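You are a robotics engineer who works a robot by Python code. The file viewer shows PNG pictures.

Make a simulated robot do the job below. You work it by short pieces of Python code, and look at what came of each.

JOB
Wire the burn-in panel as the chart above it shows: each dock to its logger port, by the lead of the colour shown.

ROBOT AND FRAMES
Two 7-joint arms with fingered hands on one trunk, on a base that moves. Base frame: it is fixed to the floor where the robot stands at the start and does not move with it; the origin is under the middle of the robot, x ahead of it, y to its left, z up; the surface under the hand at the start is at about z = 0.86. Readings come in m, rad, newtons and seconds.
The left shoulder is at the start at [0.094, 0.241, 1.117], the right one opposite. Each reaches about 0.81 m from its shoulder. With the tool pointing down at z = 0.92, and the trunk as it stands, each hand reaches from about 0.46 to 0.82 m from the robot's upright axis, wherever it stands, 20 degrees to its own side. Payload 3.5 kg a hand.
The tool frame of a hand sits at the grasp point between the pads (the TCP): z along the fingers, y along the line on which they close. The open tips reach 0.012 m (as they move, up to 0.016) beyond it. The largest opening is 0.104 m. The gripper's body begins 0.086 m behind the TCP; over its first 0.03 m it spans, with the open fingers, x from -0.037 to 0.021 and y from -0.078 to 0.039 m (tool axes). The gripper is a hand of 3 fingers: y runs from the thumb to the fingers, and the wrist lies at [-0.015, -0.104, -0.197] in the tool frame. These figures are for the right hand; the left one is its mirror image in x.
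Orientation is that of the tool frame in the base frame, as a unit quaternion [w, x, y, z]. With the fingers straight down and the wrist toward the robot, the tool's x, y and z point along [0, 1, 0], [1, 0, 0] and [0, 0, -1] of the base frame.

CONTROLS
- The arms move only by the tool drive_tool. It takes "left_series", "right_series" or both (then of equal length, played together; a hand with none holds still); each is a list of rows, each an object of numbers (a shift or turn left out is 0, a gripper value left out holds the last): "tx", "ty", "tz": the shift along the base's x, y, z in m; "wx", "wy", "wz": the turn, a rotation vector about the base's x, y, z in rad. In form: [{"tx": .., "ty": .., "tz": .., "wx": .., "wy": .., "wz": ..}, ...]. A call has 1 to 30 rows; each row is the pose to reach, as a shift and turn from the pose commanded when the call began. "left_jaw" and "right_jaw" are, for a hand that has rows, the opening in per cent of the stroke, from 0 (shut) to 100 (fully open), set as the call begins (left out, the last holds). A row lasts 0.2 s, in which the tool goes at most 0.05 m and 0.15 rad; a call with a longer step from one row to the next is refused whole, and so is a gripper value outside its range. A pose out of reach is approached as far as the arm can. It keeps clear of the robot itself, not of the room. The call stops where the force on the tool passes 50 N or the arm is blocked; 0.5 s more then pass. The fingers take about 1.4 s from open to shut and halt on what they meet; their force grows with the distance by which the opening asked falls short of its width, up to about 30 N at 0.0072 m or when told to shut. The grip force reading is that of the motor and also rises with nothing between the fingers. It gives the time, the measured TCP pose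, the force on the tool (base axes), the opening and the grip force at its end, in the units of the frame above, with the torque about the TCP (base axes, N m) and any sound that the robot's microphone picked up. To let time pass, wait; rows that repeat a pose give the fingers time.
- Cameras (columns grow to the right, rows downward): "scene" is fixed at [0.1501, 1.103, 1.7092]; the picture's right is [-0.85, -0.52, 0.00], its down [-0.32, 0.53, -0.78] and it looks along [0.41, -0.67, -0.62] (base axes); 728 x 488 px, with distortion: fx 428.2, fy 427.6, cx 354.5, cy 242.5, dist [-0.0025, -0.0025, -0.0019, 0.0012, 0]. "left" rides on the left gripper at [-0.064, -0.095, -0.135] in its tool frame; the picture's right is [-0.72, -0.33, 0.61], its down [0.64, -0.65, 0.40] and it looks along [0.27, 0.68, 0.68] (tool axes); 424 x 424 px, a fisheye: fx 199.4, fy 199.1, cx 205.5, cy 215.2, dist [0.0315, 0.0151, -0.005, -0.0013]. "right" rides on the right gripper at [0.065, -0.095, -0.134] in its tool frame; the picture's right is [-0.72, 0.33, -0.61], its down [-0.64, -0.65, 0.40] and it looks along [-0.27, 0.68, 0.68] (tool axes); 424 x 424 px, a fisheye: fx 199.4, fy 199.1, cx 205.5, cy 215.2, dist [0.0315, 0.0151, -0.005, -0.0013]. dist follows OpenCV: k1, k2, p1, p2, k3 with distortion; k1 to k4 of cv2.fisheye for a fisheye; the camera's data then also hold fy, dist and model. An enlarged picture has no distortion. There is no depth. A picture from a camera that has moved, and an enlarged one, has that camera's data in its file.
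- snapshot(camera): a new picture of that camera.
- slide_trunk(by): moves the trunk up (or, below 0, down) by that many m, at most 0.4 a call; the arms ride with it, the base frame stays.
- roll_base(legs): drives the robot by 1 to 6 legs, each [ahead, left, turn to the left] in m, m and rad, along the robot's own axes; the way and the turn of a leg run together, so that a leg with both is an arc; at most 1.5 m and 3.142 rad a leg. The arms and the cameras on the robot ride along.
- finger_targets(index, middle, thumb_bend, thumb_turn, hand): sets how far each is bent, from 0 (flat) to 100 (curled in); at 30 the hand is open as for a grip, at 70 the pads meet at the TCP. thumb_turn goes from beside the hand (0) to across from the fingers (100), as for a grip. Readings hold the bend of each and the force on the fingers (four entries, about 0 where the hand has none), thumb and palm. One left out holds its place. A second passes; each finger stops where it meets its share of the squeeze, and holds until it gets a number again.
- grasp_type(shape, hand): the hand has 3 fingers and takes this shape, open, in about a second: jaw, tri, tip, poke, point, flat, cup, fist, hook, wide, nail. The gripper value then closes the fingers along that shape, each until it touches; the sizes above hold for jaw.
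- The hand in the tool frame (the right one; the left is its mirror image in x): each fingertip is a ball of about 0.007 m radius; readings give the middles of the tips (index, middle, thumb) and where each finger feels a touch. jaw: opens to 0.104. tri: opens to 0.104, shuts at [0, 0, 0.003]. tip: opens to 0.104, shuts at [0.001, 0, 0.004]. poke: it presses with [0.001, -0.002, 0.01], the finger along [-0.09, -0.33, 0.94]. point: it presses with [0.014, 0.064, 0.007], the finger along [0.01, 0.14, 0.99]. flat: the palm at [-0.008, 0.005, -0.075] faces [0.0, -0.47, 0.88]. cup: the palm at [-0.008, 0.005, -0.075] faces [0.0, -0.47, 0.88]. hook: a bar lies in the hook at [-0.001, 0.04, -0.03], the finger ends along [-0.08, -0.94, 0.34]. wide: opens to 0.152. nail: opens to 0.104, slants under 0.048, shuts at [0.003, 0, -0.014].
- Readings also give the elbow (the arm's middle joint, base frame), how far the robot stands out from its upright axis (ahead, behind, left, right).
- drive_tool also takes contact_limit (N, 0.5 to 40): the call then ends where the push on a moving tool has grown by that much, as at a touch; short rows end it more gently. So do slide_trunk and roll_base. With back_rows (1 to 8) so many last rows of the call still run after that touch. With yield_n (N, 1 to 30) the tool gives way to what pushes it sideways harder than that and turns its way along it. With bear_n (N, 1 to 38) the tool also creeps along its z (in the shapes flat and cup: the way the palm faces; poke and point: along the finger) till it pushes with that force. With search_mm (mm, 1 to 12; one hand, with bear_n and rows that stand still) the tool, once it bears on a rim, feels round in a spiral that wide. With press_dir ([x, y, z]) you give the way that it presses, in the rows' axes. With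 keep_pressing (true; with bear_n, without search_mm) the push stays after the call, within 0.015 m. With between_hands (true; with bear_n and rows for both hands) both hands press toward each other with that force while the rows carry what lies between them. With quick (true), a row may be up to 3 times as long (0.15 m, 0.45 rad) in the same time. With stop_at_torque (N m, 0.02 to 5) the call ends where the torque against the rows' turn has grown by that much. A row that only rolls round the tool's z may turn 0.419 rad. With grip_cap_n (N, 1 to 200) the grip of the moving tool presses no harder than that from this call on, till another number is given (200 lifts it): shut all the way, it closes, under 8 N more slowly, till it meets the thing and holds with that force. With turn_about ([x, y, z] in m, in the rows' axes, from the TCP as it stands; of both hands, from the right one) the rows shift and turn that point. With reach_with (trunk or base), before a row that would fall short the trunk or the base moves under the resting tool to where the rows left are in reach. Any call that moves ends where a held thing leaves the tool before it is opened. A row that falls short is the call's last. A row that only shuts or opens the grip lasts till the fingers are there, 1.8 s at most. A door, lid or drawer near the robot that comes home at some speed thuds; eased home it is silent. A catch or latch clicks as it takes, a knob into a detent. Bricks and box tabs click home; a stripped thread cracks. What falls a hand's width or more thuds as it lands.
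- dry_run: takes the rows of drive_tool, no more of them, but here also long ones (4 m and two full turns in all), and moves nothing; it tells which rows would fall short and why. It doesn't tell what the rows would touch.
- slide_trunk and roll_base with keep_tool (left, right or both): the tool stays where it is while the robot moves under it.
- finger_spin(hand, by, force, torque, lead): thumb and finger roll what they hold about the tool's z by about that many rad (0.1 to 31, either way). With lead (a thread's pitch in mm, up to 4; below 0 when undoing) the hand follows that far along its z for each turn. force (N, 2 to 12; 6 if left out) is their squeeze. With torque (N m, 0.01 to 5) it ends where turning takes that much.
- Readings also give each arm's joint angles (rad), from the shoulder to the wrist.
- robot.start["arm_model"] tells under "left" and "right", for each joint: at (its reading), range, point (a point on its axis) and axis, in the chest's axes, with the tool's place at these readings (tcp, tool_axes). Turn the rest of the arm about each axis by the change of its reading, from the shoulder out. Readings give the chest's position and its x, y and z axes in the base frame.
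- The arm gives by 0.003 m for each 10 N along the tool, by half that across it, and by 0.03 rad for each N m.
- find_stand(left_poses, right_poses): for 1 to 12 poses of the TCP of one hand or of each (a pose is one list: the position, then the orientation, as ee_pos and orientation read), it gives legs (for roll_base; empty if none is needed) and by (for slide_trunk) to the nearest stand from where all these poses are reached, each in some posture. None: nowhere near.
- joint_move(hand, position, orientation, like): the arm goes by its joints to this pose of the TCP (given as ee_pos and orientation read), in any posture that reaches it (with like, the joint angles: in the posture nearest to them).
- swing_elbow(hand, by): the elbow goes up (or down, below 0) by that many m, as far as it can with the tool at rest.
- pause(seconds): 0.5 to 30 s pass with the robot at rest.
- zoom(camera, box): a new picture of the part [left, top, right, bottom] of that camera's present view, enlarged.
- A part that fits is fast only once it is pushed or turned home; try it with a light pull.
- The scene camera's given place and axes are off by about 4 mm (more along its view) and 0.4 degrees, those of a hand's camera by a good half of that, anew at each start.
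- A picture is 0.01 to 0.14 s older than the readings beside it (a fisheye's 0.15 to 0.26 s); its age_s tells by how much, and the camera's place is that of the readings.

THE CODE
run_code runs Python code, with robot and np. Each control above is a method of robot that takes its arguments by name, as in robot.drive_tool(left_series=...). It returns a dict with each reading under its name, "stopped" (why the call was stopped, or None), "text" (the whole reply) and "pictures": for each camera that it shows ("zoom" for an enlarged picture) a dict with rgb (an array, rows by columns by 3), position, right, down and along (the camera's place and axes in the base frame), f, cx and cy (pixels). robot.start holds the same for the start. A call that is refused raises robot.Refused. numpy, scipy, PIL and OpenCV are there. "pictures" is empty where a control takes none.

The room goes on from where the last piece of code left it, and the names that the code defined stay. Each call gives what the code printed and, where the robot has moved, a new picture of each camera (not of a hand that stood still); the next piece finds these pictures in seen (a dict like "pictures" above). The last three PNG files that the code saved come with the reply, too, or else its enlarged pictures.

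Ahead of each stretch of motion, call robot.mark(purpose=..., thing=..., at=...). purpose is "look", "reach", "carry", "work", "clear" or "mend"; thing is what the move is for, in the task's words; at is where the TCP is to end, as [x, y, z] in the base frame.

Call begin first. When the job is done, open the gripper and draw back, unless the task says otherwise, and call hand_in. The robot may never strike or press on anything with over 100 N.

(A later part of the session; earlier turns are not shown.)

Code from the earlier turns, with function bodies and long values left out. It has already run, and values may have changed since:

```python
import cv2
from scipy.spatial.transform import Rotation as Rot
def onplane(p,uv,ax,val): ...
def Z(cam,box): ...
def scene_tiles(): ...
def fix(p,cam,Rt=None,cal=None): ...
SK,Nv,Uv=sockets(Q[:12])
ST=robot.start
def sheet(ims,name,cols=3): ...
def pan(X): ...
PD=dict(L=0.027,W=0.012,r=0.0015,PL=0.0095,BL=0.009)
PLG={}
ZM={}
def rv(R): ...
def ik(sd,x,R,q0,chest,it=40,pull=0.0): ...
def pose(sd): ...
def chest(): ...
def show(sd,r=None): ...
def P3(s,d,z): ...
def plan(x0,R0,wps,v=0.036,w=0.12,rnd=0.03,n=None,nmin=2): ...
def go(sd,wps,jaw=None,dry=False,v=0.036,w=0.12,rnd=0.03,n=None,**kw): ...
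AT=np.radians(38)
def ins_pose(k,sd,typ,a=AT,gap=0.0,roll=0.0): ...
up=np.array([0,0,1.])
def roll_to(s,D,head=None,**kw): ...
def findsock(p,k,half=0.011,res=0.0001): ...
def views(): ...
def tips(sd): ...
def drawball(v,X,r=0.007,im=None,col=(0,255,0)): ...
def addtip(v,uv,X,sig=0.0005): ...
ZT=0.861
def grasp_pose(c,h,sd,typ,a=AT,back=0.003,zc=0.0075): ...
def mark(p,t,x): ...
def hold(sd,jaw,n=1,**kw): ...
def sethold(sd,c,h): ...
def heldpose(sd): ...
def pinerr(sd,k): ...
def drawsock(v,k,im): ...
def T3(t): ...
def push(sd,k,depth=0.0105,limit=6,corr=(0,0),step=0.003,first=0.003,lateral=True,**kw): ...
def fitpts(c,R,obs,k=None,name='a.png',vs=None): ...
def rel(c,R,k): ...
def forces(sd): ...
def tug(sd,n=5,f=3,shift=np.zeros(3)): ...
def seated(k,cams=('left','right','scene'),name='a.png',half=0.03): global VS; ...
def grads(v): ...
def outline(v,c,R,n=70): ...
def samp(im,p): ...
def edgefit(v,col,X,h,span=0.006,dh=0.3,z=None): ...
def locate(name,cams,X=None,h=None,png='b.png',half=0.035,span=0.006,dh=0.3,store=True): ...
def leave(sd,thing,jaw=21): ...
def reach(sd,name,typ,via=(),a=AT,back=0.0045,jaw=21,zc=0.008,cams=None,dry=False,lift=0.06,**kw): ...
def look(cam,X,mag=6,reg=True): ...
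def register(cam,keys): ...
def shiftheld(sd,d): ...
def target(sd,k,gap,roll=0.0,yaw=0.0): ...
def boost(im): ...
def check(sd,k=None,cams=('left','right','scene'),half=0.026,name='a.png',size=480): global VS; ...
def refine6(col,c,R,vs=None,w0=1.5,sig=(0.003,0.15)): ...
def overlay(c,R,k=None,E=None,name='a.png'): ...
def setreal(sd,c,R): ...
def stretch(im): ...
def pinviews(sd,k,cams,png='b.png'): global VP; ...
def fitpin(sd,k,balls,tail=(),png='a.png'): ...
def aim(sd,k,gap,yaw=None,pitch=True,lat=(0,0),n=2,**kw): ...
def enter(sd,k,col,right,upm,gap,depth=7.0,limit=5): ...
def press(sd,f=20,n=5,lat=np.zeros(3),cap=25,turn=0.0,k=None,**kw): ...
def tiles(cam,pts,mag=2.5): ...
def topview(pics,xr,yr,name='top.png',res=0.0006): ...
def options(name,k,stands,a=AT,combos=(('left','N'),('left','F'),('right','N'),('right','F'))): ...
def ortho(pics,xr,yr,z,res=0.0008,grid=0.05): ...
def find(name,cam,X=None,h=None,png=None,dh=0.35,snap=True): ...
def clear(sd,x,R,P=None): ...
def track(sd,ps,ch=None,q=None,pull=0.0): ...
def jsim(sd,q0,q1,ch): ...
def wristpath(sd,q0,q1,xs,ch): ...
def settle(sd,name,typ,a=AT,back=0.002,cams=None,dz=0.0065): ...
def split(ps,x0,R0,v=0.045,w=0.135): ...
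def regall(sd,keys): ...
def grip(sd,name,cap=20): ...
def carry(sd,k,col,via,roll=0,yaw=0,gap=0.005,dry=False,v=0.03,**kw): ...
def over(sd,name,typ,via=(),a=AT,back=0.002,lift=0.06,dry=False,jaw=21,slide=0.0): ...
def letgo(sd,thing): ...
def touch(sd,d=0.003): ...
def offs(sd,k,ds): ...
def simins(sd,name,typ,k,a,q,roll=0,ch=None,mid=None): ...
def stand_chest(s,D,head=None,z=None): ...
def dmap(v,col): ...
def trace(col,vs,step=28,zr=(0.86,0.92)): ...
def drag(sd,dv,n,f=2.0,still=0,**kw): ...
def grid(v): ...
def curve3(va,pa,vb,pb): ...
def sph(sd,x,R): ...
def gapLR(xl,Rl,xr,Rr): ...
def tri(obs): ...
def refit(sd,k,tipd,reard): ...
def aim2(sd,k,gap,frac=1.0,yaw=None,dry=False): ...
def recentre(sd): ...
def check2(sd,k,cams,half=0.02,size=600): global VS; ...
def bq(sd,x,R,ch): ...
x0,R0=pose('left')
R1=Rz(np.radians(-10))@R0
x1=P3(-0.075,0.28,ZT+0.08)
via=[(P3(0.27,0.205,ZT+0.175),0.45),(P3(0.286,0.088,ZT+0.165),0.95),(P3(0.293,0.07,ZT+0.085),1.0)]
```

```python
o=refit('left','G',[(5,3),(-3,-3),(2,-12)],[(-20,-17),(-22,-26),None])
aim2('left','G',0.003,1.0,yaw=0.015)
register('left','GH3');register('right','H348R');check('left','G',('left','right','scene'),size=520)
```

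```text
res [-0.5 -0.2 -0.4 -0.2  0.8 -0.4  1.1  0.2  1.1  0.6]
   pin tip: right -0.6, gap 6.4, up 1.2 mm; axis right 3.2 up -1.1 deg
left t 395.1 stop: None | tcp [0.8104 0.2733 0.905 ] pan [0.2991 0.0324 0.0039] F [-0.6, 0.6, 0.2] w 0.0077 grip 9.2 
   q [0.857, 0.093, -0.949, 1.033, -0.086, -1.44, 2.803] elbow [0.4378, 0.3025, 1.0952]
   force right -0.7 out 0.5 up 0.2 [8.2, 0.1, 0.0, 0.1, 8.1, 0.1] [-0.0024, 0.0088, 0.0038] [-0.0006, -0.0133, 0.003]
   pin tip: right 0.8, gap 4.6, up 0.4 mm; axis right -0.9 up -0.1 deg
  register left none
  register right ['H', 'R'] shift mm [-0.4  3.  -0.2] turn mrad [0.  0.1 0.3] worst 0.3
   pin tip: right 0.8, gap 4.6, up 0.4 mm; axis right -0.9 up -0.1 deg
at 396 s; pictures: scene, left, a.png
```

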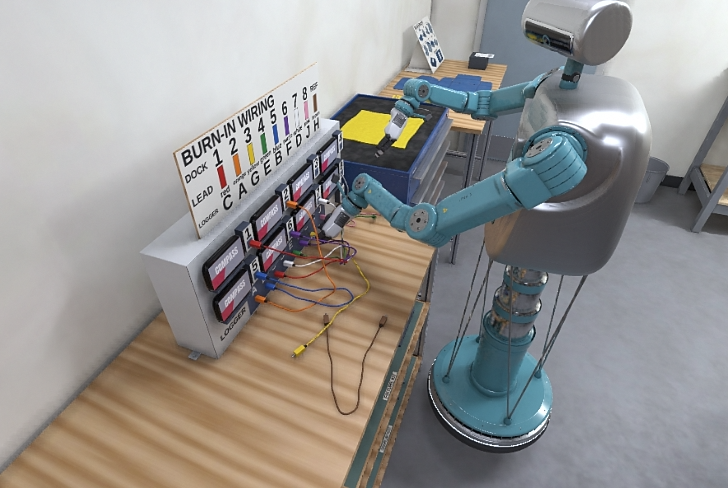

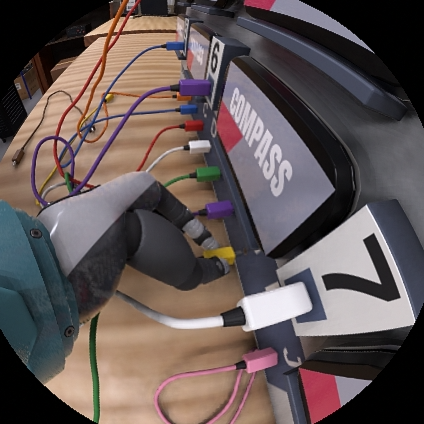

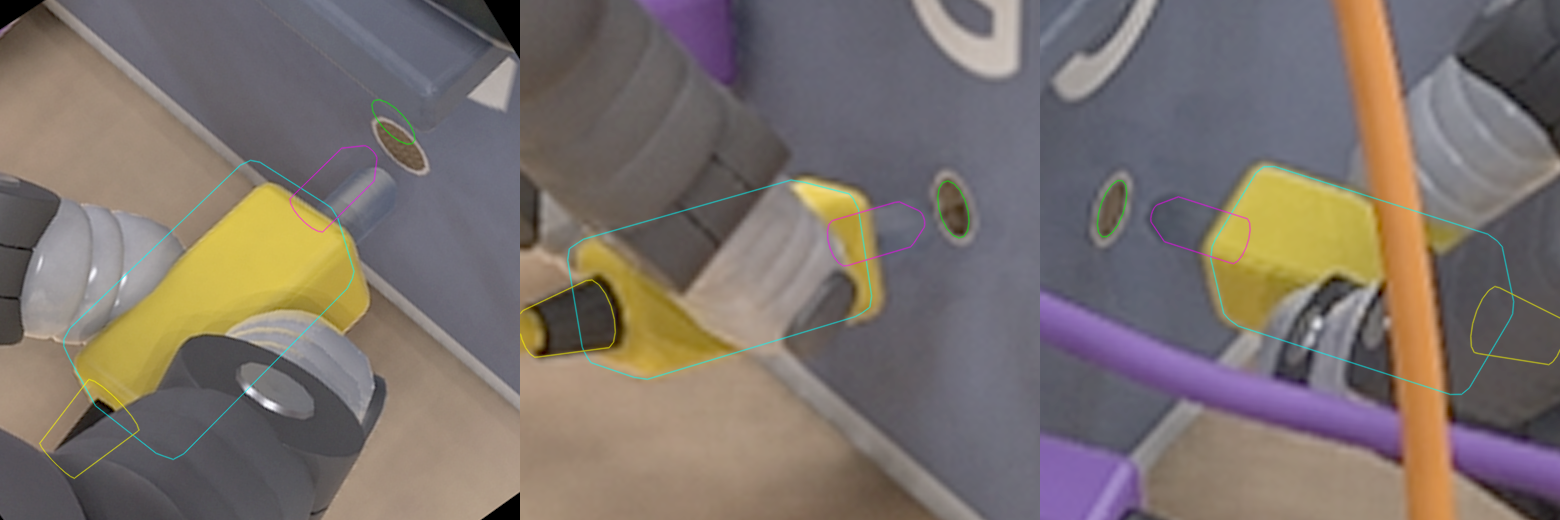

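```python
o=offs('left','G',[(12,0),(10,2),(-8,-3)])
d=enter('left','G','yellow',*o)
check('left','G',('left','right','scene'),size=460)
```

```text
res [-0.3 -0.4  0.4  0.2  0.4 -0. ]
   pin tip: right 1.3, gap 3.5, up 0.1 mm; axis right -0.9 up -0.1 deg
left t 397.7 stop: stopped in row 5 (left hand): the force on the tool changed by as much as was asked; the commanded pose now lies on the row's line, as far along as the tool got | tcp [0.8179 0.277  0.9041] pan [0.2968 0.0243 0.003 ] F [-2.6, -0.8, 1.7] w 0.006 grip 16.2 
   q [0.874, 0.077, -0.942, 0.977, -0.084, -1.407, 2.793] elbow [0.4411, 0.2978, 1.1029]
   force right 0.3 out 2.7 up 1.7 [15.6, 0.0, 0.0, 0.1, 15.7, 0.1] [-0.0024, 0.0088, 0.0038] [0.0017, -0.0131, 0.0033]
   depth by the arm 4.5 mm
   pin tip: right -1.0, gap -4.5, up -0.8 mm; axis right -0.9 up -0.1 deg
at 398 s; pictures: scene, left, a.png
```

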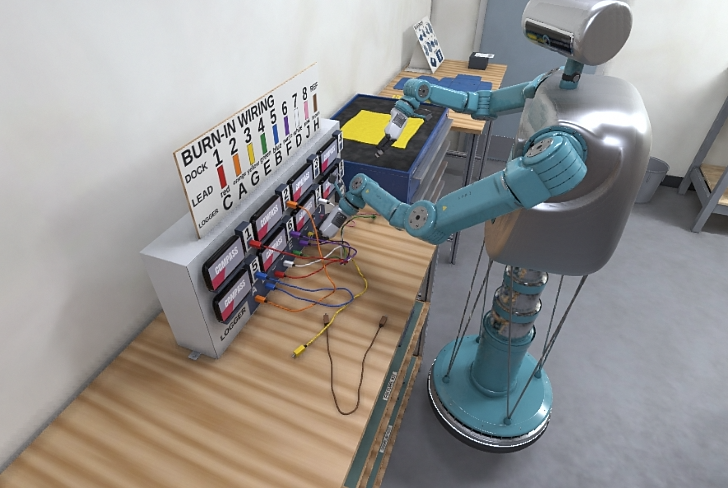

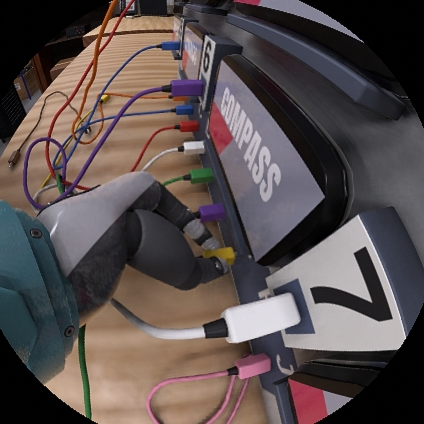

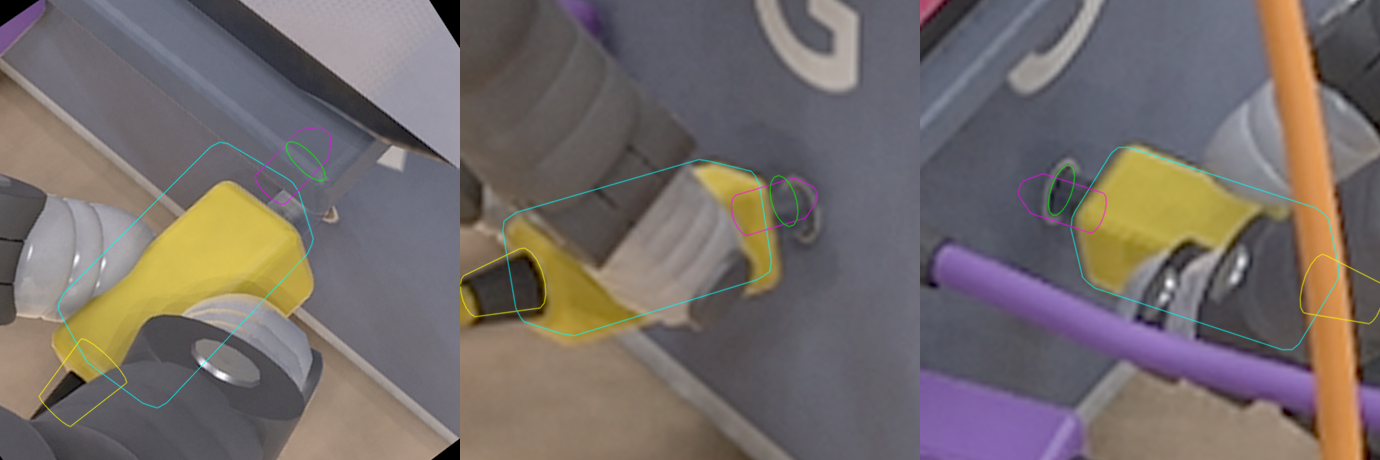

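```python
ok=press('left',19,n=6,lat=up*0.0004+Uv*0.0004);print(ok)
if ok: tug('left',n=4,f=2.5)
seated('G',('left','right','scene'))
```

```text
left t 399.4 stop: None | tcp [0.8236 0.2775 0.9048] pan [0.2973 0.0186 0.0037] F [-16.0, -2.6, 1.9] w 0.006 grip 24.7 
   q [0.897, 0.054, -0.935, 0.915, -0.079, -1.384, 2.784] elbow [0.4503, 0.2901, 1.1102]
   force right -0.2 out 16.2 up 1.9 [26.3, 0.0, 0.0, 0.0, 27.2, 0.0] [-0.0024, 0.0088, 0.0038] [0.0028, -0.0114, 0.0023]
   went 5.7 mm
False
at 399 s; pictures: scene, left, a.png
```

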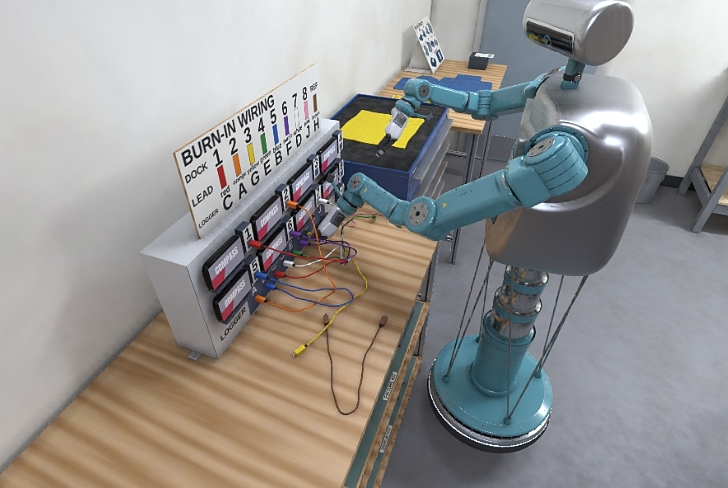

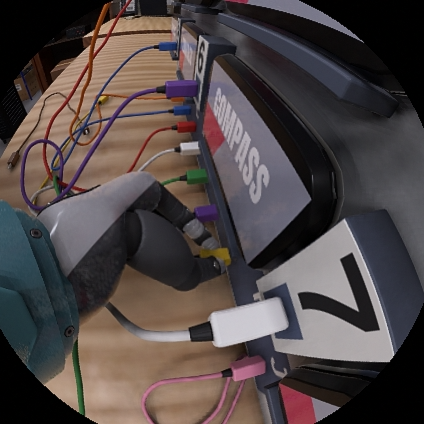

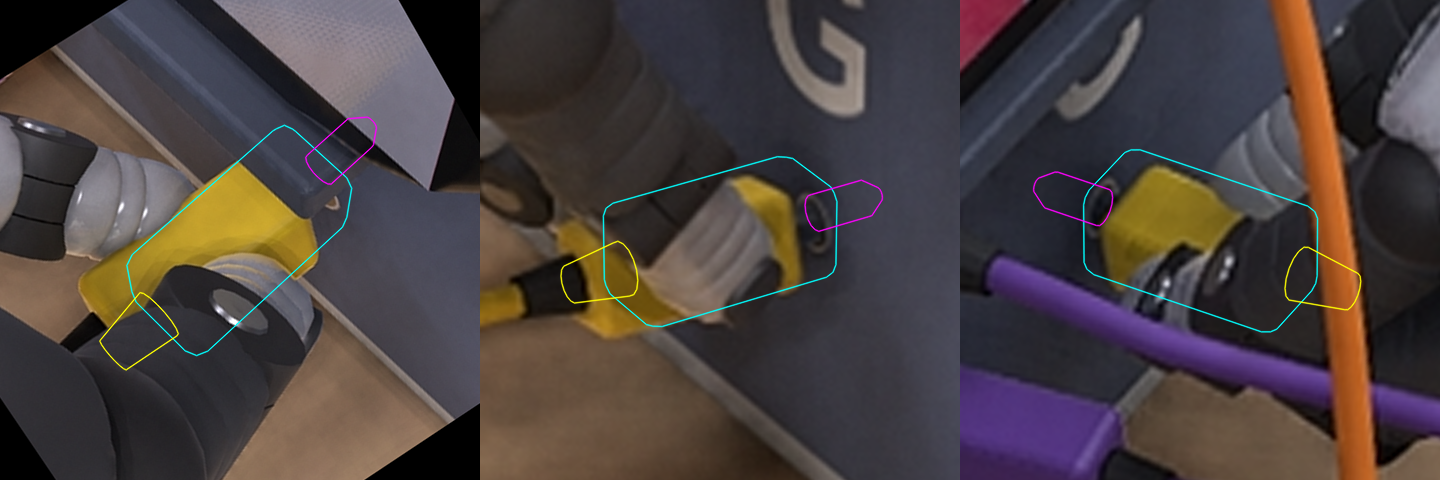

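```python
import inspect
show('left');forces('left')
seated('G',('left','right','scene'),name='a.png')
s=robot.snapshot(camera='scene')['pictures']['scene']
from PIL import Image
Image.fromarray(cv2.resize(s['rgb'],None,fx=2,fy=2,interpolation=cv2.INTER_CUBIC)).save('b.png')
```

```text
left t 399.4 stop: None | tcp [0.8236 0.2775 0.9048] pan [0.2973 0.0186 0.0037] F [-16.0, -2.6, 1.9] w 0.006 grip 24.7 
   q [0.897, 0.054, -0.935, 0.915, -0.079, -1.384, 2.784] elbow [0.4503, 0.2901, 1.1102]
   force right -0.2 out 16.2 up 1.9 [26.3, 0.0, 0.0, 0.0, 27.2, 0.0] [-0.0024, 0.0088, 0.0038] [0.0028, -0.0114, 0.0023]
at 399 s; pictures: a.png, b.png
```

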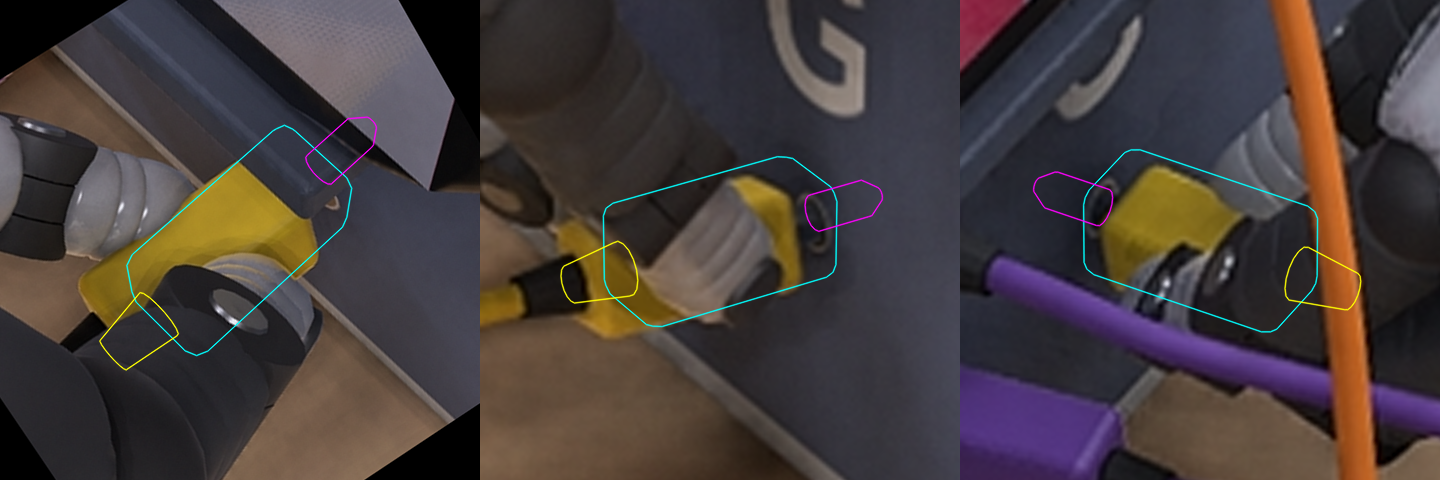

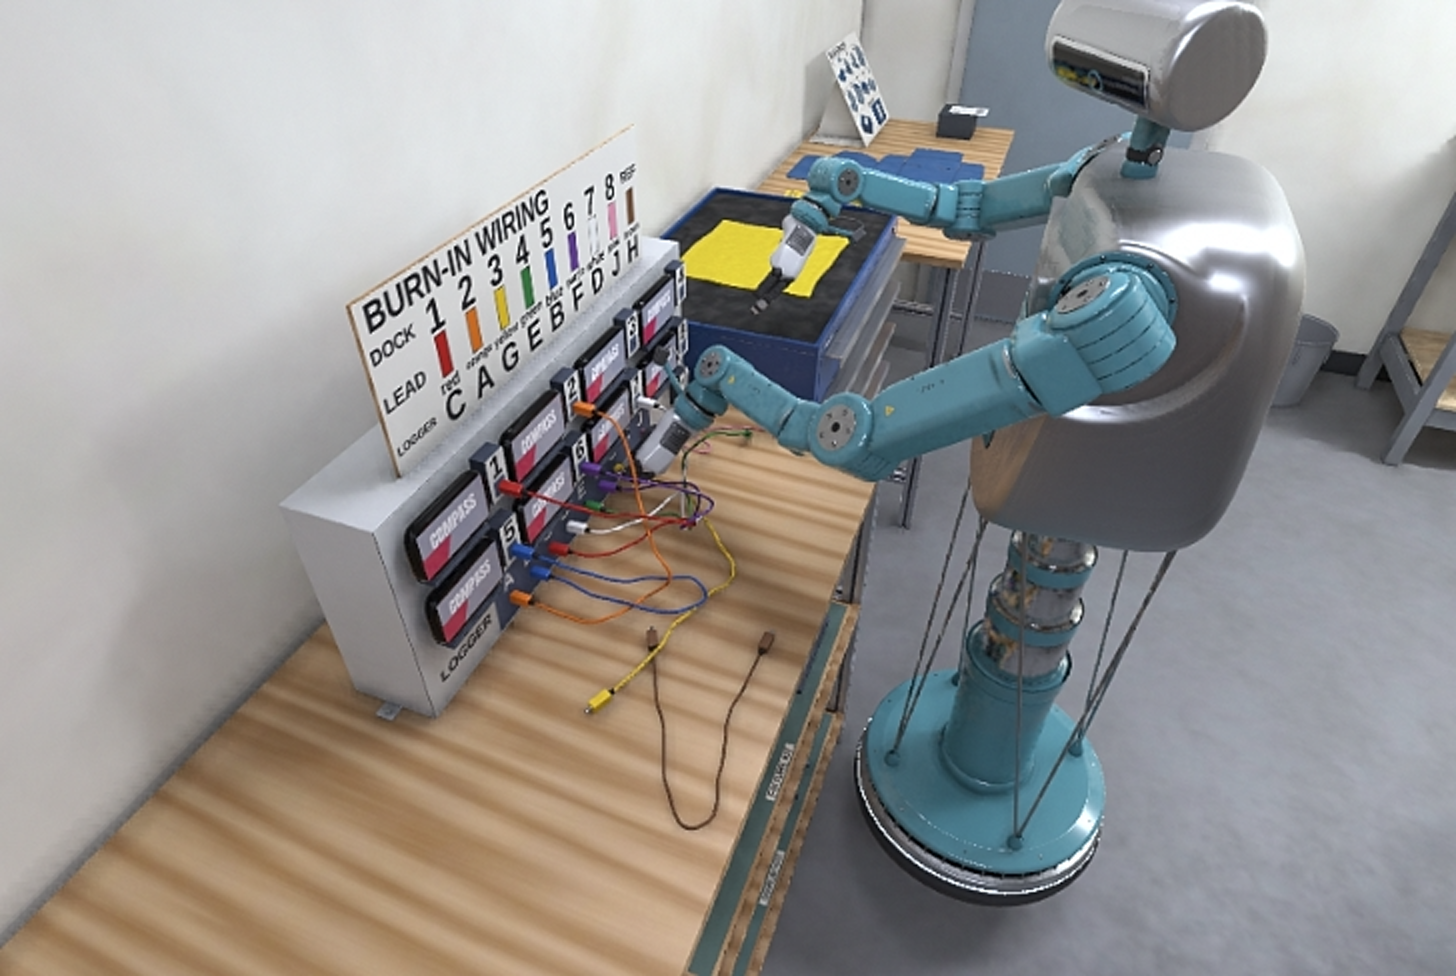

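```python
mark('work','press the yellow plug into G',pose('left')[0]+Nv*0.004)
ok=press('left',21,n=6,turn=0.07,lat=Uv*0.0004,k='G');print(ok)
seated('G',('left','right','scene'),name='a.png')
```

```text
left t 400.8 stop: None | tcp [0.8297 0.2761 0.9059] pan [0.2997 0.0129 0.0048] F [-18.0, -1.4, 4.7] w 0.0057 grip 24.8 
   q [0.946, -0.024, -0.918, 0.763, -0.096, -1.374, 2.838] elbow [0.458, 0.2714, 1.1222]
   ! heard: snap
   force right -1.8 out 18.0 up 4.7 [26.0, 0.0, 0.0, 0.1, 26.7, 0.0] [-0.0007, 0.009, 0.0032] [0.0052, -0.0105, 0.0009]
   went 5.8 mm
True
at 401 s; pictures: scene, left, a.png
```

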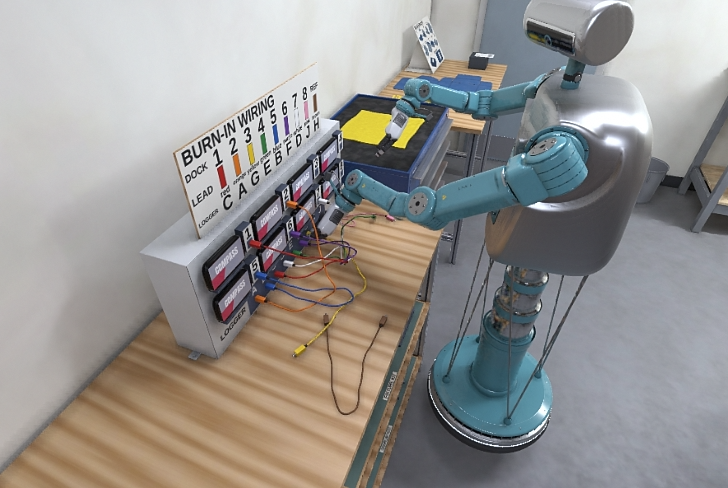

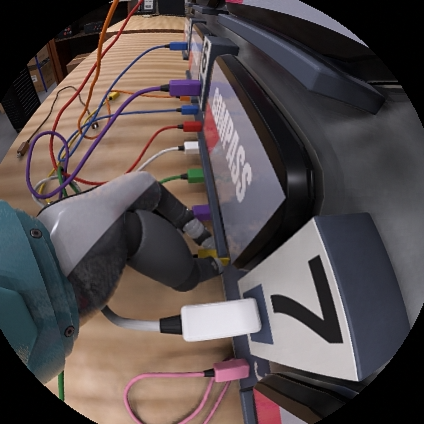

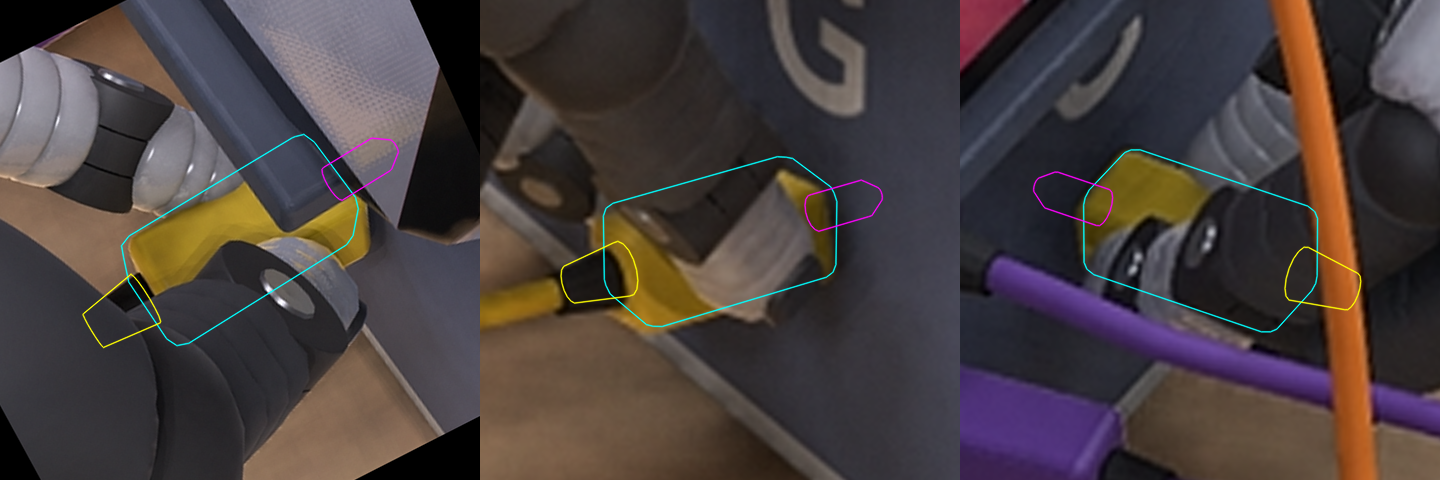

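```python
mark('work','light pull on the yellow plug in G',pose('left')[0]-Nv*0.004)
tug('left',n=4,f=2.5,shift=-up*0.0005)
seated('G',('left','right','scene'),name='a.png')
```

```text
left t 401.9 stop: None | tcp [0.8254 0.2757 0.9043] pan [0.2994 0.0172 0.0032] F [6.3, 2.2, -0.3] w 0.0057 grip 25.3 
   q [0.915, 0.005, -0.918, 0.845, -0.11, -1.401, 2.843] elbow [0.4502, 0.277, 1.1119]
   force right -1.1 out -6.6 up -0.3 [24.0, 0.0, 0.1, 0.0, 23.5, 0.0] [-0.0011, 0.0089, 0.0041] [0.0027, -0.0112, 0.002]
   mean [5.81, 1.98, 0.56]
at 402 s; pictures: scene, left, a.png
```

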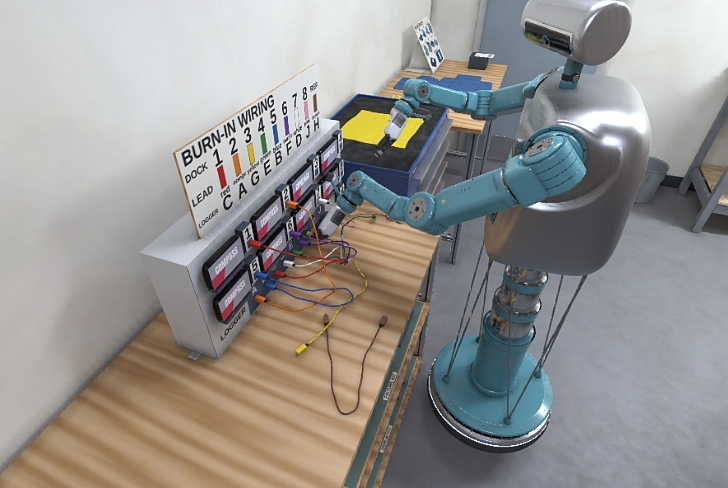

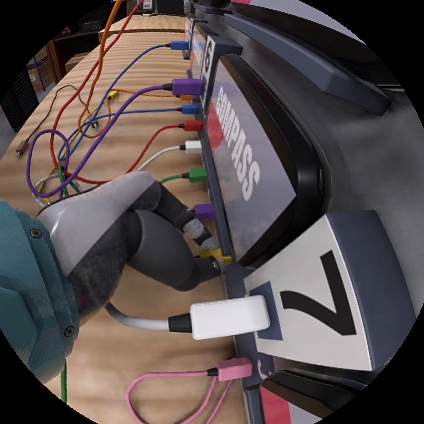

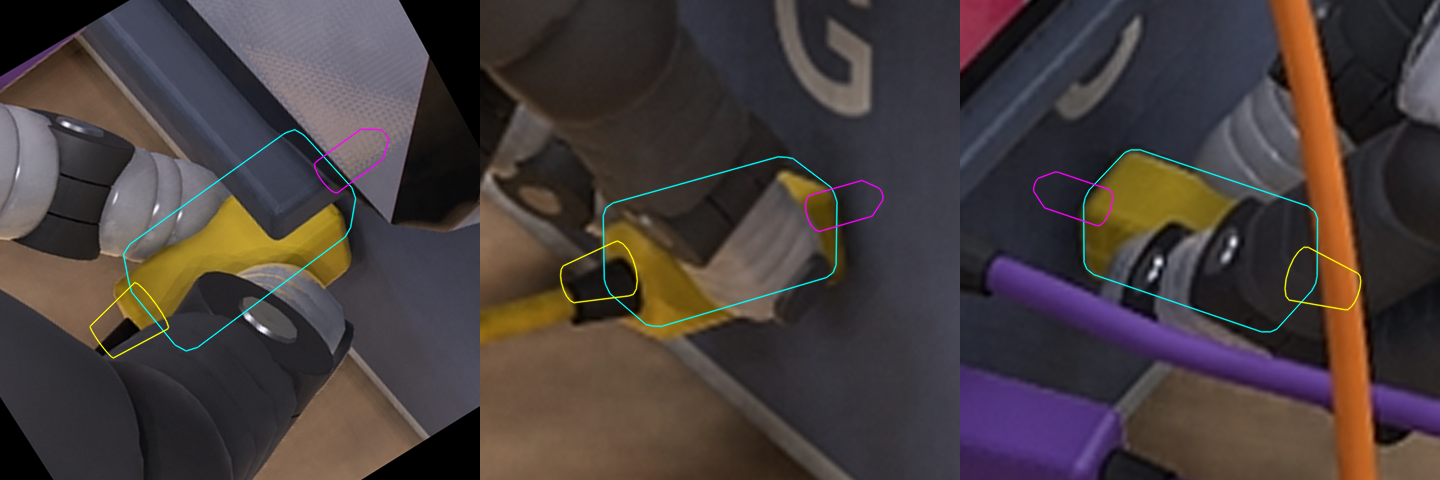

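```python
print({k:(v[0].round(4),round(np.degrees(v[1]))) for k,v in PLG.items()})
```

```text
{'green1': (array([0.7393, 0.2772, 0.867 ]), 5), 'green2': (array([0.7954, 0.2903, 0.867 ]), -9), 'red1': (array([0.685 , 0.0632, 0.867 ]), -81), 'red2': (array([0.6451, 0.0457, 0.867 ]), -88), 'purple1': (array([0.6268, 0.1457, 0.867 ]), -110), 'purple2': (array([0.55  , 0.0589, 0.867 ]), -100), 'pink1': (array([0.7122, 0.0853, 0.867 ]), 118), 'pink2': (array([0.6774, 0.0283, 0.867 ]), 169), 'white1': (array([0.7738, 0.262 , 0.867 ]), -65), 'white2': (array([0.6745, 0.1333, 0.867 ]), -60), 'blue1': (array([0.6392, 0.5605, 0.867 ]), -114), 'blue2': (array([0.5949, 0.5667, 0.867 ]), -97), 'orange1': (array([0.6369, 0.8313, 0.867 ]), 101), 'orange2': (array([0.6067, 0.7727, 0.867 ]), 107), 'yellow1': (array([0.5711, 0.6703, 0.867 ]), -63), 'yellow2': (array([0.5337, 0.6499, 0.867 ]), -52), 'brown1': (array([0.4831, 0.6055, 0.867 ]), -111), 'brown2': (array([0.4419, 0.6224, 0.867 ]), -111)}
at 402 s; pictures: none, as the robot has not moved
```

```python
sp=fix(robot.snapshot(camera='scene')['pictures']['scene'],'scene')
ims=[]
for nm,px,h in (('yellow1',(299,351),80),('brown1',(326,319),-70),('brown2',(383,321),-90)):
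    X=onplane(sp,np.array(px,float),2,ZT+0.0065);print(nm,X,pan(X))
    ims+=find(nm,'scene',X[:2],h,dh=0.7,snap=(nm=='yellow1'))
sheet(ims,'a.png',3)
z=robot.zoom(camera='scene',box=[240,180,420,360])['pictures']['zoom'];Image.fromarray(z['rgb']).save('b.png')
for n in('yellow1','brown1','brown2'):print(n,PLG[n][0],pan(PLG[n][0]),np.degrees(PLG[n][1]))
```

```text
yellow1 [0.6054 0.6324 0.8675] [-0.0903  0.1713 -0.0336]
   yellow1 scene [0.604  0.6262 0.867 ] 78.6 deg, err 0.04, edges 1.00
brown1 [0.6075 0.5147 0.8675] [ 0.026   0.1898 -0.0336]
   brown1 scene [0.6053 0.517  0.867 ] -51.6 deg, err 0.10, edges 0.83
brown2 [0.4778 0.4437 0.8675] [ 0.0731  0.33   -0.0336]
   brown2 scene [0.4778 0.4437 0.867 ] -82.6 deg, err 0.08, edges 1.00
yellow1 [0.604  0.6262 0.867 ] [-0.0845  0.1737 -0.0341] 78.63629950298764
brown1 [0.6053 0.517  0.867 ] [ 0.0233  0.1916 -0.0341] -51.64905070241513
brown2 [0.4778 0.4437 0.867 ] [ 0.0731  0.33   -0.0341] -82.58894283021529
at 402 s; pictures: a.png, b.png
```

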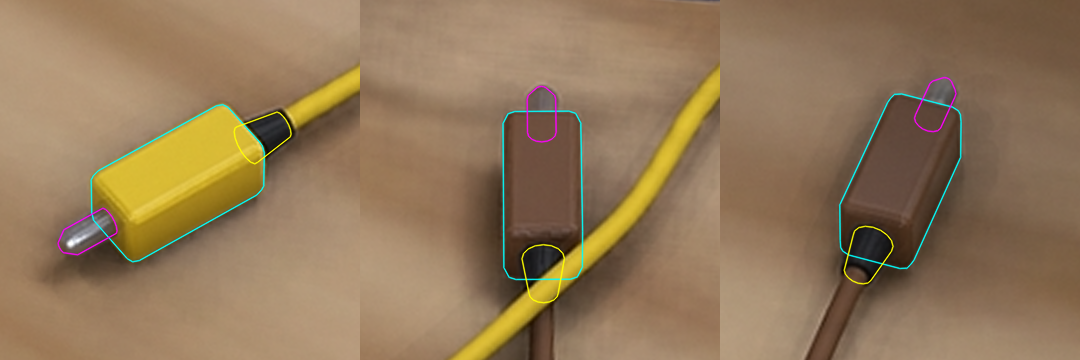

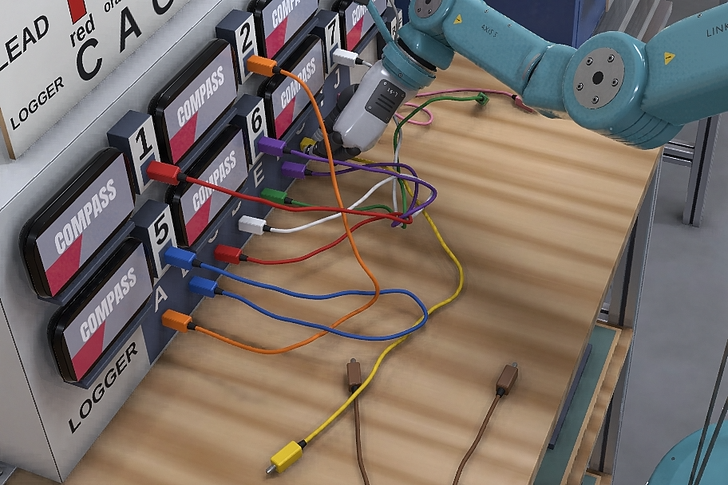

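```python
b=ST['robot x, y, heading'];print(pan([b[0],b[1],0]),b[2],ST['chest position'])
sts=[(0.30,0.664),(0.38,0.664),(0.449,0.664),(0.5,0.664)]
options('yellow1','3',sts,combos=(('left','N'),('left','F')))
for a in(42,50):
  for nm in('brown1','brown2'):
    options(nm,'H',sts,a=np.radians(a))
for nm in('brown1','brown2'): options(nm,'R',sts)
```

```text
[ 0.4493  0.6637 -0.9011] 0.173 [0.2378, 0.0154, 1.3005]
yellow1 -> 3 [(0.3, 0.664), (0.38, 0.664), (0.449, 0.664), (0.5, 0.664)]
   left  N  0.42/ 0.55 |  0.53/ 0.78 |  0.69/ 0.76 |  0.85/ 0.75   wrist s,d [0.01 0.36]
   left  F  0.15/   -- |  0.09/ 0.13 |    --/ 0.38 |    --/ 0.40   wrist s,d [0.11 0.1 ]
brown1 -> H [(0.3, 0.664), (0.38, 0.664), (0.449, 0.664), (0.5, 0.664)]
   left  N  0.13/ 0.15 |    --/ 0.45 |    --/ 0.54 |    --/ 0.55   wrist s,d [-0.19  0.15]
   left  F  0.42/   -- |  0.57/   -- |  0.77/   -- |  0.81/ 0.27   wrist s,d [-0.06  0.39]
   right N    --/ 0.49 |    --/ 0.26 |    --/   -- |    --/   --   wrist s,d [-0.06  0.39]
   right F    --/   -- |    --/   -- |    --/   -- |    --/   --   wrist s,d [-0.19  0.15]
brown2 -> H [(0.3, 0.664), (0.38, 0.664), (0.449, 0.664), (0.5, 0.664)]
   left  N  0.44/ 0.15 |  0.33/ 0.45 |  0.21/ 0.54 |  0.06/ 0.55   wrist s,d [-0.09  0.19]
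   left  F  0.25/   -- |  0.42/   -- |  0.63/   -- |  0.83/ 0.27   wrist s,d [-0.1   0.46]
   right N    --/ 0.49 |    --/ 0.26 |    --/   -- |    --/   --   wrist s,d [-0.1   0.46]
   right F    --/   -- |    --/   -- |    --/   -- |    --/   --   wrist s,d [-0.09  0.19]
brown1 -> H [(0.3, 0.664), (0.38, 0.664), (0.449, 0.664), (0.5, 0.664)]
   left  N -0.18/ 0.31 |    --/ 0.55 |    --/ 0.63 |    --/ 0.64   wrist s,d [-0.21  0.16]
   left  F  0.50/   -- |  0.66/   -- |  0.88/-0.15 |  0.67/ 0.33   wrist s,d [-0.08  0.4 ]
   right N    --/ 0.58 |    --/ 0.39 |    --/-0.12 |    --/   --   wrist s,d [-0.08  0.4 ]
   right F    --/   -- |    --/   -- |    --/   -- |    --/   --   wrist s,d [-0.21  0.16]
brown2 -> H [(0.3, 0.664), (0.38, 0.664), (0.449, 0.664), (0.5, 0.664)]
   left  N  0.40/ 0.31 |  0.26/ 0.55 |  0.09/ 0.63 |    --/ 0.64   wrist s,d [-0.11  0.19]
   left  F  0.36/   -- |  0.55/   -- |  0.78/-0.15 |  0.78/ 0.33   wrist s,d [-0.12  0.46]
   right N    --/ 0.58 |    --/ 0.39 |    --/-0.12 |    --/   --   wrist s,d [-0.12  0.46]
   right F    --/   -- |    --/   -- |    --/   -- |    --/   --   wrist s,d [-0.11  0.19]
brown1 -> R [(0.3, 0.664), (0.38, 0.664), (0.449, 0.664), (0.5, 0.664)]
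   left  N  0.18/   -- |    --/   -- |    --/ 0.14 |    --/ 0.41   wrist s,d [-0.18  0.14]
   left  F  0.39/   -- |  0.53/   -- |  0.72/   -- |  0.87/   --   wrist s,d [-0.05  0.38]
   right N    --/ 0.59 |    --/ 0.67 |    --/ 0.65 |    --/ 0.59   wrist s,d [-0.05  0.38]
   right F    --/ 0.41 |    --/ 0.41 |    --/ 0.05 |    --/   --   wrist s,d [-0.18  0.14]
brown2 -> R [(0.3, 0.664), (0.38, 0.664), (0.449, 0.664), (0.5, 0.664)]
   left  N  0.46/   -- |  0.35/   -- |  0.25/ 0.14 |  0.15/ 0.41   wrist s,d [-0.07  0.19]
   left  F  0.20/   -- |  0.36/   -- |  0.56/   -- |  0.75/   --   wrist s,d [-0.09  0.46]
   right N    --/ 0.59 |    --/ 0.67 |    --/ 0.65 |    --/ 0.59   wrist s,d [-0.09  0.46]
   right F    --/ 0.41 |    --/ 0.41 |    --/ 0.05 |    --/   --   wrist s,d [-0.07  0.19]
at 402 s; pictures: none, as the robot has not moved
```

```python
x,R=pose('left');print(pan(x),R[:,2],pan(x-R[:,2]*0.045))
xg,Rg=grasp_pose(*PLG['yellow1'],'left','N',AT);print(rv(Rg@R.T))
via=[(x-R[:,2]*0.045,0),(P3(0.305,0.10,ZT+0.13),0.02),(P3(0.25,0.22,ZT+0.22),0.3),(P3(0.0,0.24,ZT+0.18),0.85)]
q=over('left','yellow1','N',via=via,dry=True)
simins('left','yellow1','N','3',AT,q,mid=P3(0.1,0.3,ZT+0.22))
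xr,Rr=pose('right');print(pan(xr));print(gapLR(*ins_pose('3','left','N'),xr,Rr))
```

```text
[0.2994 0.0172 0.0032] [ 0.7225  0.0286 -0.6908] [0.295  0.0494 0.0343]
[ 1.3629  1.1085 -1.8718]
29 every row is in reach
left fingertips at the last pose, as now bent (base frame): [[0.611, 0.621, 0.876], [0.594, 0.593, 0.932], [0.592, 0.627, 0.88]]
  track: err 0.1046 margin 0.00 (end 0.71) elbow z 1.087 panel 0.008 bench 0.024 [ 1.17  1.23 -1.86  1.51 -0.02 -0.51  0.98]
  track: err 0.0000 margin 0.01 (end 0.99) elbow z 1.238 panel 0.003 bench 0.031 [ 1.56  0.6  -1.57  1.42  1.6  -0.63 -1.02]
[0.5886 0.1328 0.171 ]
(np.float64(0.155), (np.int64(4), np.int64(2)))
at 402 s; pictures: scene
```

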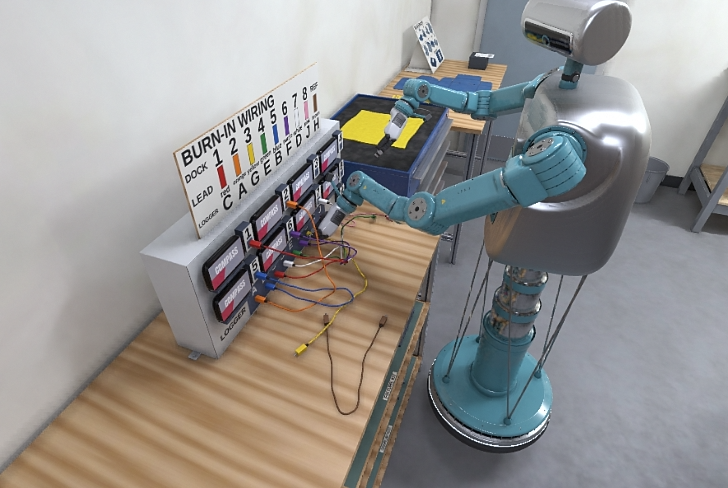

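```python
def trace(sd,ps,ch=None,q=None,every=2):
    q=np.array(ST[sd+'_joint angles'] if q is None else q);ch=ch or chest();rg=ZM[sd][4]
    for i,(x,R) in enumerate(ps):
        q,e,P=ik(sd,x,R,q,ch,14,0.0)
        if i%every==0 or e>0.003: print(i,pan(x).round(2),'e%.3f m%.2f'%(e,np.minimum(q-rg[:,0],rg[:,1]-q).min()),q.round(2),'el',P[3].round(2))
print(ZM['left'][4].T)
def mk(sd,name,typ,via,a=AT,lift=0.06):
    xg,Rg=grasp_pose(*PLG[name],sd,typ,a,0.002,0.009);x0,R0=pose(sd);w=rv(Rg@R0.T)
    W=[(p,Rot.from_rotvec(w*f).as_matrix()@R0 if np.isscalar(f) else f) for p,f in via]+[(xg+up*lift,Rg),(xg+up*0.008,Rg)]
    return split(plan(x0,R0,W,rnd=0.04),x0,R0,w=0.148)
trace('left',mk('left','yellow1','N',via))
```

```text
[[-1.1519 -0.4014 -2.5656  0.0349 -2.8623 -2.0071 -3.002 ]
 [ 2.9671  2.5656  2.5656  2.5133  2.8623  2.0071  3.002 ]]
0 [0.3  0.03 0.01] e0.000 m0.17 [ 0.88  0.05 -0.92  0.99 -0.11 -1.49  2.83] el [0.44 0.29 1.1 ]
2 [0.3  0.07 0.06] e0.000 m0.22 [ 0.81  0.16 -0.92  1.4  -0.1  -1.76  2.78] el [0.42 0.32 1.09]
4 [0.3  0.12 0.1 ] e0.000 m0.03 [ 0.8   0.25 -0.95  1.69 -0.08 -1.98  2.66] el [0.41 0.35 1.09]
5 [0.29 0.14 0.12] e0.015 m0.00 [ 0.8   0.31 -0.96  1.83 -0.06 -2.01  2.55] el [0.41 0.36 1.09]
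6 [0.28 0.16 0.13] e0.038 m0.00 [ 0.8   0.37 -0.97  1.94 -0.05 -2.01  2.44] el [0.4  0.38 1.1 ]
7 [0.27 0.18 0.15] e0.063 m0.00 [ 0.81  0.42 -0.98  2.07 -0.03 -2.01  2.33] el [0.4  0.39 1.1 ]
8 [0.26 0.2  0.16] e0.088 m0.00 [ 0.84  0.47 -1.    2.19  0.01 -2.01  2.24] el [0.4  0.41 1.11]
9 [0.25 0.21 0.17] e0.105 m0.00 [ 0.93  0.55 -1.08  2.29  0.14 -2.01  2.25] el [0.4  0.43 1.13]
10 [0.23 0.22 0.18] e0.070 m0.00 [ 1.14  0.7  -1.31  2.34  0.38 -2.01  2.38] el [0.4  0.47 1.19]
11 [0.21 0.22 0.17] e0.025 m0.00 [ 1.3   0.81 -1.49  2.35  0.47 -2.01  2.38] el [0.39 0.49 1.23]
12 [0.19 0.22 0.17] e0.000 m0.01 [ 1.33  0.9  -1.54  2.38  0.45 -1.99  2.26] el [0.37 0.51 1.24]
14 [0.15 0.23 0.16] e0.000 m0.11 [ 1.38  1.08 -1.62  2.41  0.4  -1.81  2.  ] el [0.33 0.53 1.25]
16 [0.11 0.23 0.16] e0.000 m0.11 [ 1.41  1.25 -1.68  2.4   0.35 -1.6   1.72] el [0.28 0.55 1.27]
18 [0.07 0.23 0.15] e0.000 m0.14 [ 1.43  1.39 -1.72  2.37  0.32 -1.38  1.44] el [0.24 0.56 1.28]
20 [0.03 0.24 0.14] e0.000 m0.20 [ 1.44  1.51 -1.75  2.31  0.31 -1.17  1.15] el [0.2  0.56 1.29]
22 [-0.02  0.23  0.12] e0.000 m0.35 [ 1.41  1.54 -1.78  2.16  0.3  -0.94  0.91] el [0.2  0.56 1.29]
24 [-0.05  0.2   0.07] e0.000 m0.62 [ 1.36  1.44 -1.84  1.89  0.23 -0.72  0.8 ] el [0.23 0.56 1.27]
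26 [-0.08  0.17  0.01] e0.000 m0.69 [ 1.26  1.3  -1.88  1.61  0.11 -0.54  0.83] el [0.26 0.55 1.25]
28 [-0.08  0.17 -0.02] e0.000 m0.71 [ 1.17  1.23 -1.86  1.51 -0.02 -0.51  0.98] el [0.27 0.55 1.23]
at 402 s; pictures: none, as the robot has not moved
```

```python
for via in ([(x-R[:,2]*0.045,0),(P3(0.305,0.09,ZT+0.125),0.06),(P3(0.27,0.15,ZT+0.21),0.42),(P3(0.12,0.21,ZT+0.21),0.8),(P3(-0.03,0.2,ZT+0.14),0.97)],
            [(x-R[:,2]*0.045,0),(P3(0.305,0.09,ZT+0.125),0.1),(P3(0.27,0.16,ZT+0.20),0.5),(P3(0.12,0.21,ZT+0.20),0.85),(P3(-0.03,0.2,ZT+0.14),1.0)]):
    ps=mk('left','yellow1','N',via);print(len(ps));track('left',ps);trace('left',ps,every=3)
```

```text
30
  track: err 0.0147 margin 0.00 (end 1.00) elbow z 1.092 panel 0.013 bench 0.024 [ 0.92  1.24 -1.53  1.51  0.04 -0.51  0.8 ]
0 [0.3  0.03 0.01] e0.000 m0.17 [ 0.88  0.05 -0.92  0.98 -0.11 -1.48  2.83] el [0.45 0.29 1.11]
3 [0.3  0.09 0.08] e0.000 m0.15 [ 0.83  0.2  -0.96  1.52 -0.08 -1.86  2.65] el [0.42 0.33 1.09]
6 [0.29 0.11 0.12] e0.000 m0.03 [ 0.9   0.33 -1.04  1.73 -0.01 -1.97  2.36] el [0.43 0.37 1.11]
8 [0.28 0.13 0.14] e0.005 m0.00 [ 0.95  0.4  -1.09  1.85  0.06 -2.01  2.17] el [0.43 0.39 1.13]
9 [0.28 0.14 0.15] e0.011 m0.00 [ 0.99  0.44 -1.12  1.9   0.1  -2.01  2.08] el [0.43 0.4  1.14]
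10 [0.27 0.14 0.16] e0.015 m0.00 [ 1.04  0.48 -1.16  1.96  0.15 -2.01  2.01] el [0.43 0.41 1.15]
11 [0.26 0.15 0.17] e0.012 m0.00 [ 1.1   0.54 -1.2   2.01  0.21 -2.01  1.94] el [0.43 0.43 1.17]
12 [0.25 0.16 0.17] e0.001 m0.00 [ 1.12  0.61 -1.23  2.07  0.24 -2.01  1.85] el [0.42 0.45 1.18]
15 [0.19 0.18 0.17] e0.000 m0.15 [ 1.16  0.85 -1.29  2.21  0.31 -1.86  1.56] el [0.37 0.5  1.2 ]
18 [0.14 0.2  0.17] e0.000 m0.20 [ 1.19  1.08 -1.34  2.31  0.36 -1.65  1.25] el [0.32 0.53 1.23]
21 [0.06 0.21 0.14] e0.000 m0.27 [ 1.17  1.34 -1.41  2.25  0.35 -1.26  0.93] el [0.25 0.55 1.26]
24 [-0.03  0.2   0.1 ] e0.000 m0.52 [ 1.11  1.45 -1.49  1.99  0.33 -0.83  0.63] el [0.22 0.56 1.27]
27 [-0.08  0.17  0.01] e0.000 m0.90 [ 0.99  1.3  -1.55  1.61  0.16 -0.55  0.69] el [0.25 0.55 1.24]
30
  track: err 0.0047 margin 0.00 (end 1.00) elbow z 1.094 panel 0.014 bench 0.024 [ 0.9   1.24 -1.51  1.51  0.05 -0.51  0.78]
0 [0.3  0.03 0.01] e0.000 m0.17 [ 0.88  0.05 -0.92  0.98 -0.11 -1.48  2.83] el [0.45 0.29 1.1 ]
3 [0.3  0.09 0.08] e0.000 m0.17 [ 0.84  0.21 -0.98  1.5  -0.07 -1.84  2.6 ] el [0.43 0.33 1.1 ]
6 [0.29 0.11 0.11] e0.000 m0.06 [ 0.9   0.33 -1.07  1.71 -0.01 -1.95  2.31] el [0.43 0.37 1.11]
9 [0.28 0.14 0.14] e0.000 m0.01 [ 0.98  0.44 -1.15  1.89  0.08 -2.    2.03] el [0.42 0.4  1.13]
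11 [0.27 0.15 0.15] e0.005 m0.00 [ 1.05  0.51 -1.2   1.99  0.15 -2.01  1.85] el [0.43 0.42 1.15]
12 [0.26 0.16 0.16] e0.002 m0.00 [ 1.08  0.56 -1.23  2.05  0.19 -2.01  1.76] el [0.42 0.43 1.16]
15 [0.21 0.18 0.16] e0.000 m0.15 [ 1.12  0.8  -1.28  2.2   0.27 -1.86  1.48] el [0.38 0.49 1.19]
18 [0.15 0.2  0.16] e0.000 m0.22 [ 1.16  1.05 -1.34  2.3   0.33 -1.64  1.16] el [0.33 0.53 1.23]
21 [0.07 0.21 0.14] e0.000 m0.26 [ 1.14  1.32 -1.4   2.25  0.35 -1.26  0.84] el [0.26 0.55 1.25]
24 [-0.03  0.2   0.1 ] e0.000 m0.51 [ 1.1   1.45 -1.47  2.    0.35 -0.83  0.54] el [0.22 0.56 1.27]
27 [-0.08  0.17  0.01] e0.000 m0.90 [ 0.97  1.31 -1.52  1.61  0.17 -0.55  0.68] el [0.25 0.55 1.23]
at 402 s; pictures: none, as the robot has not moved
```

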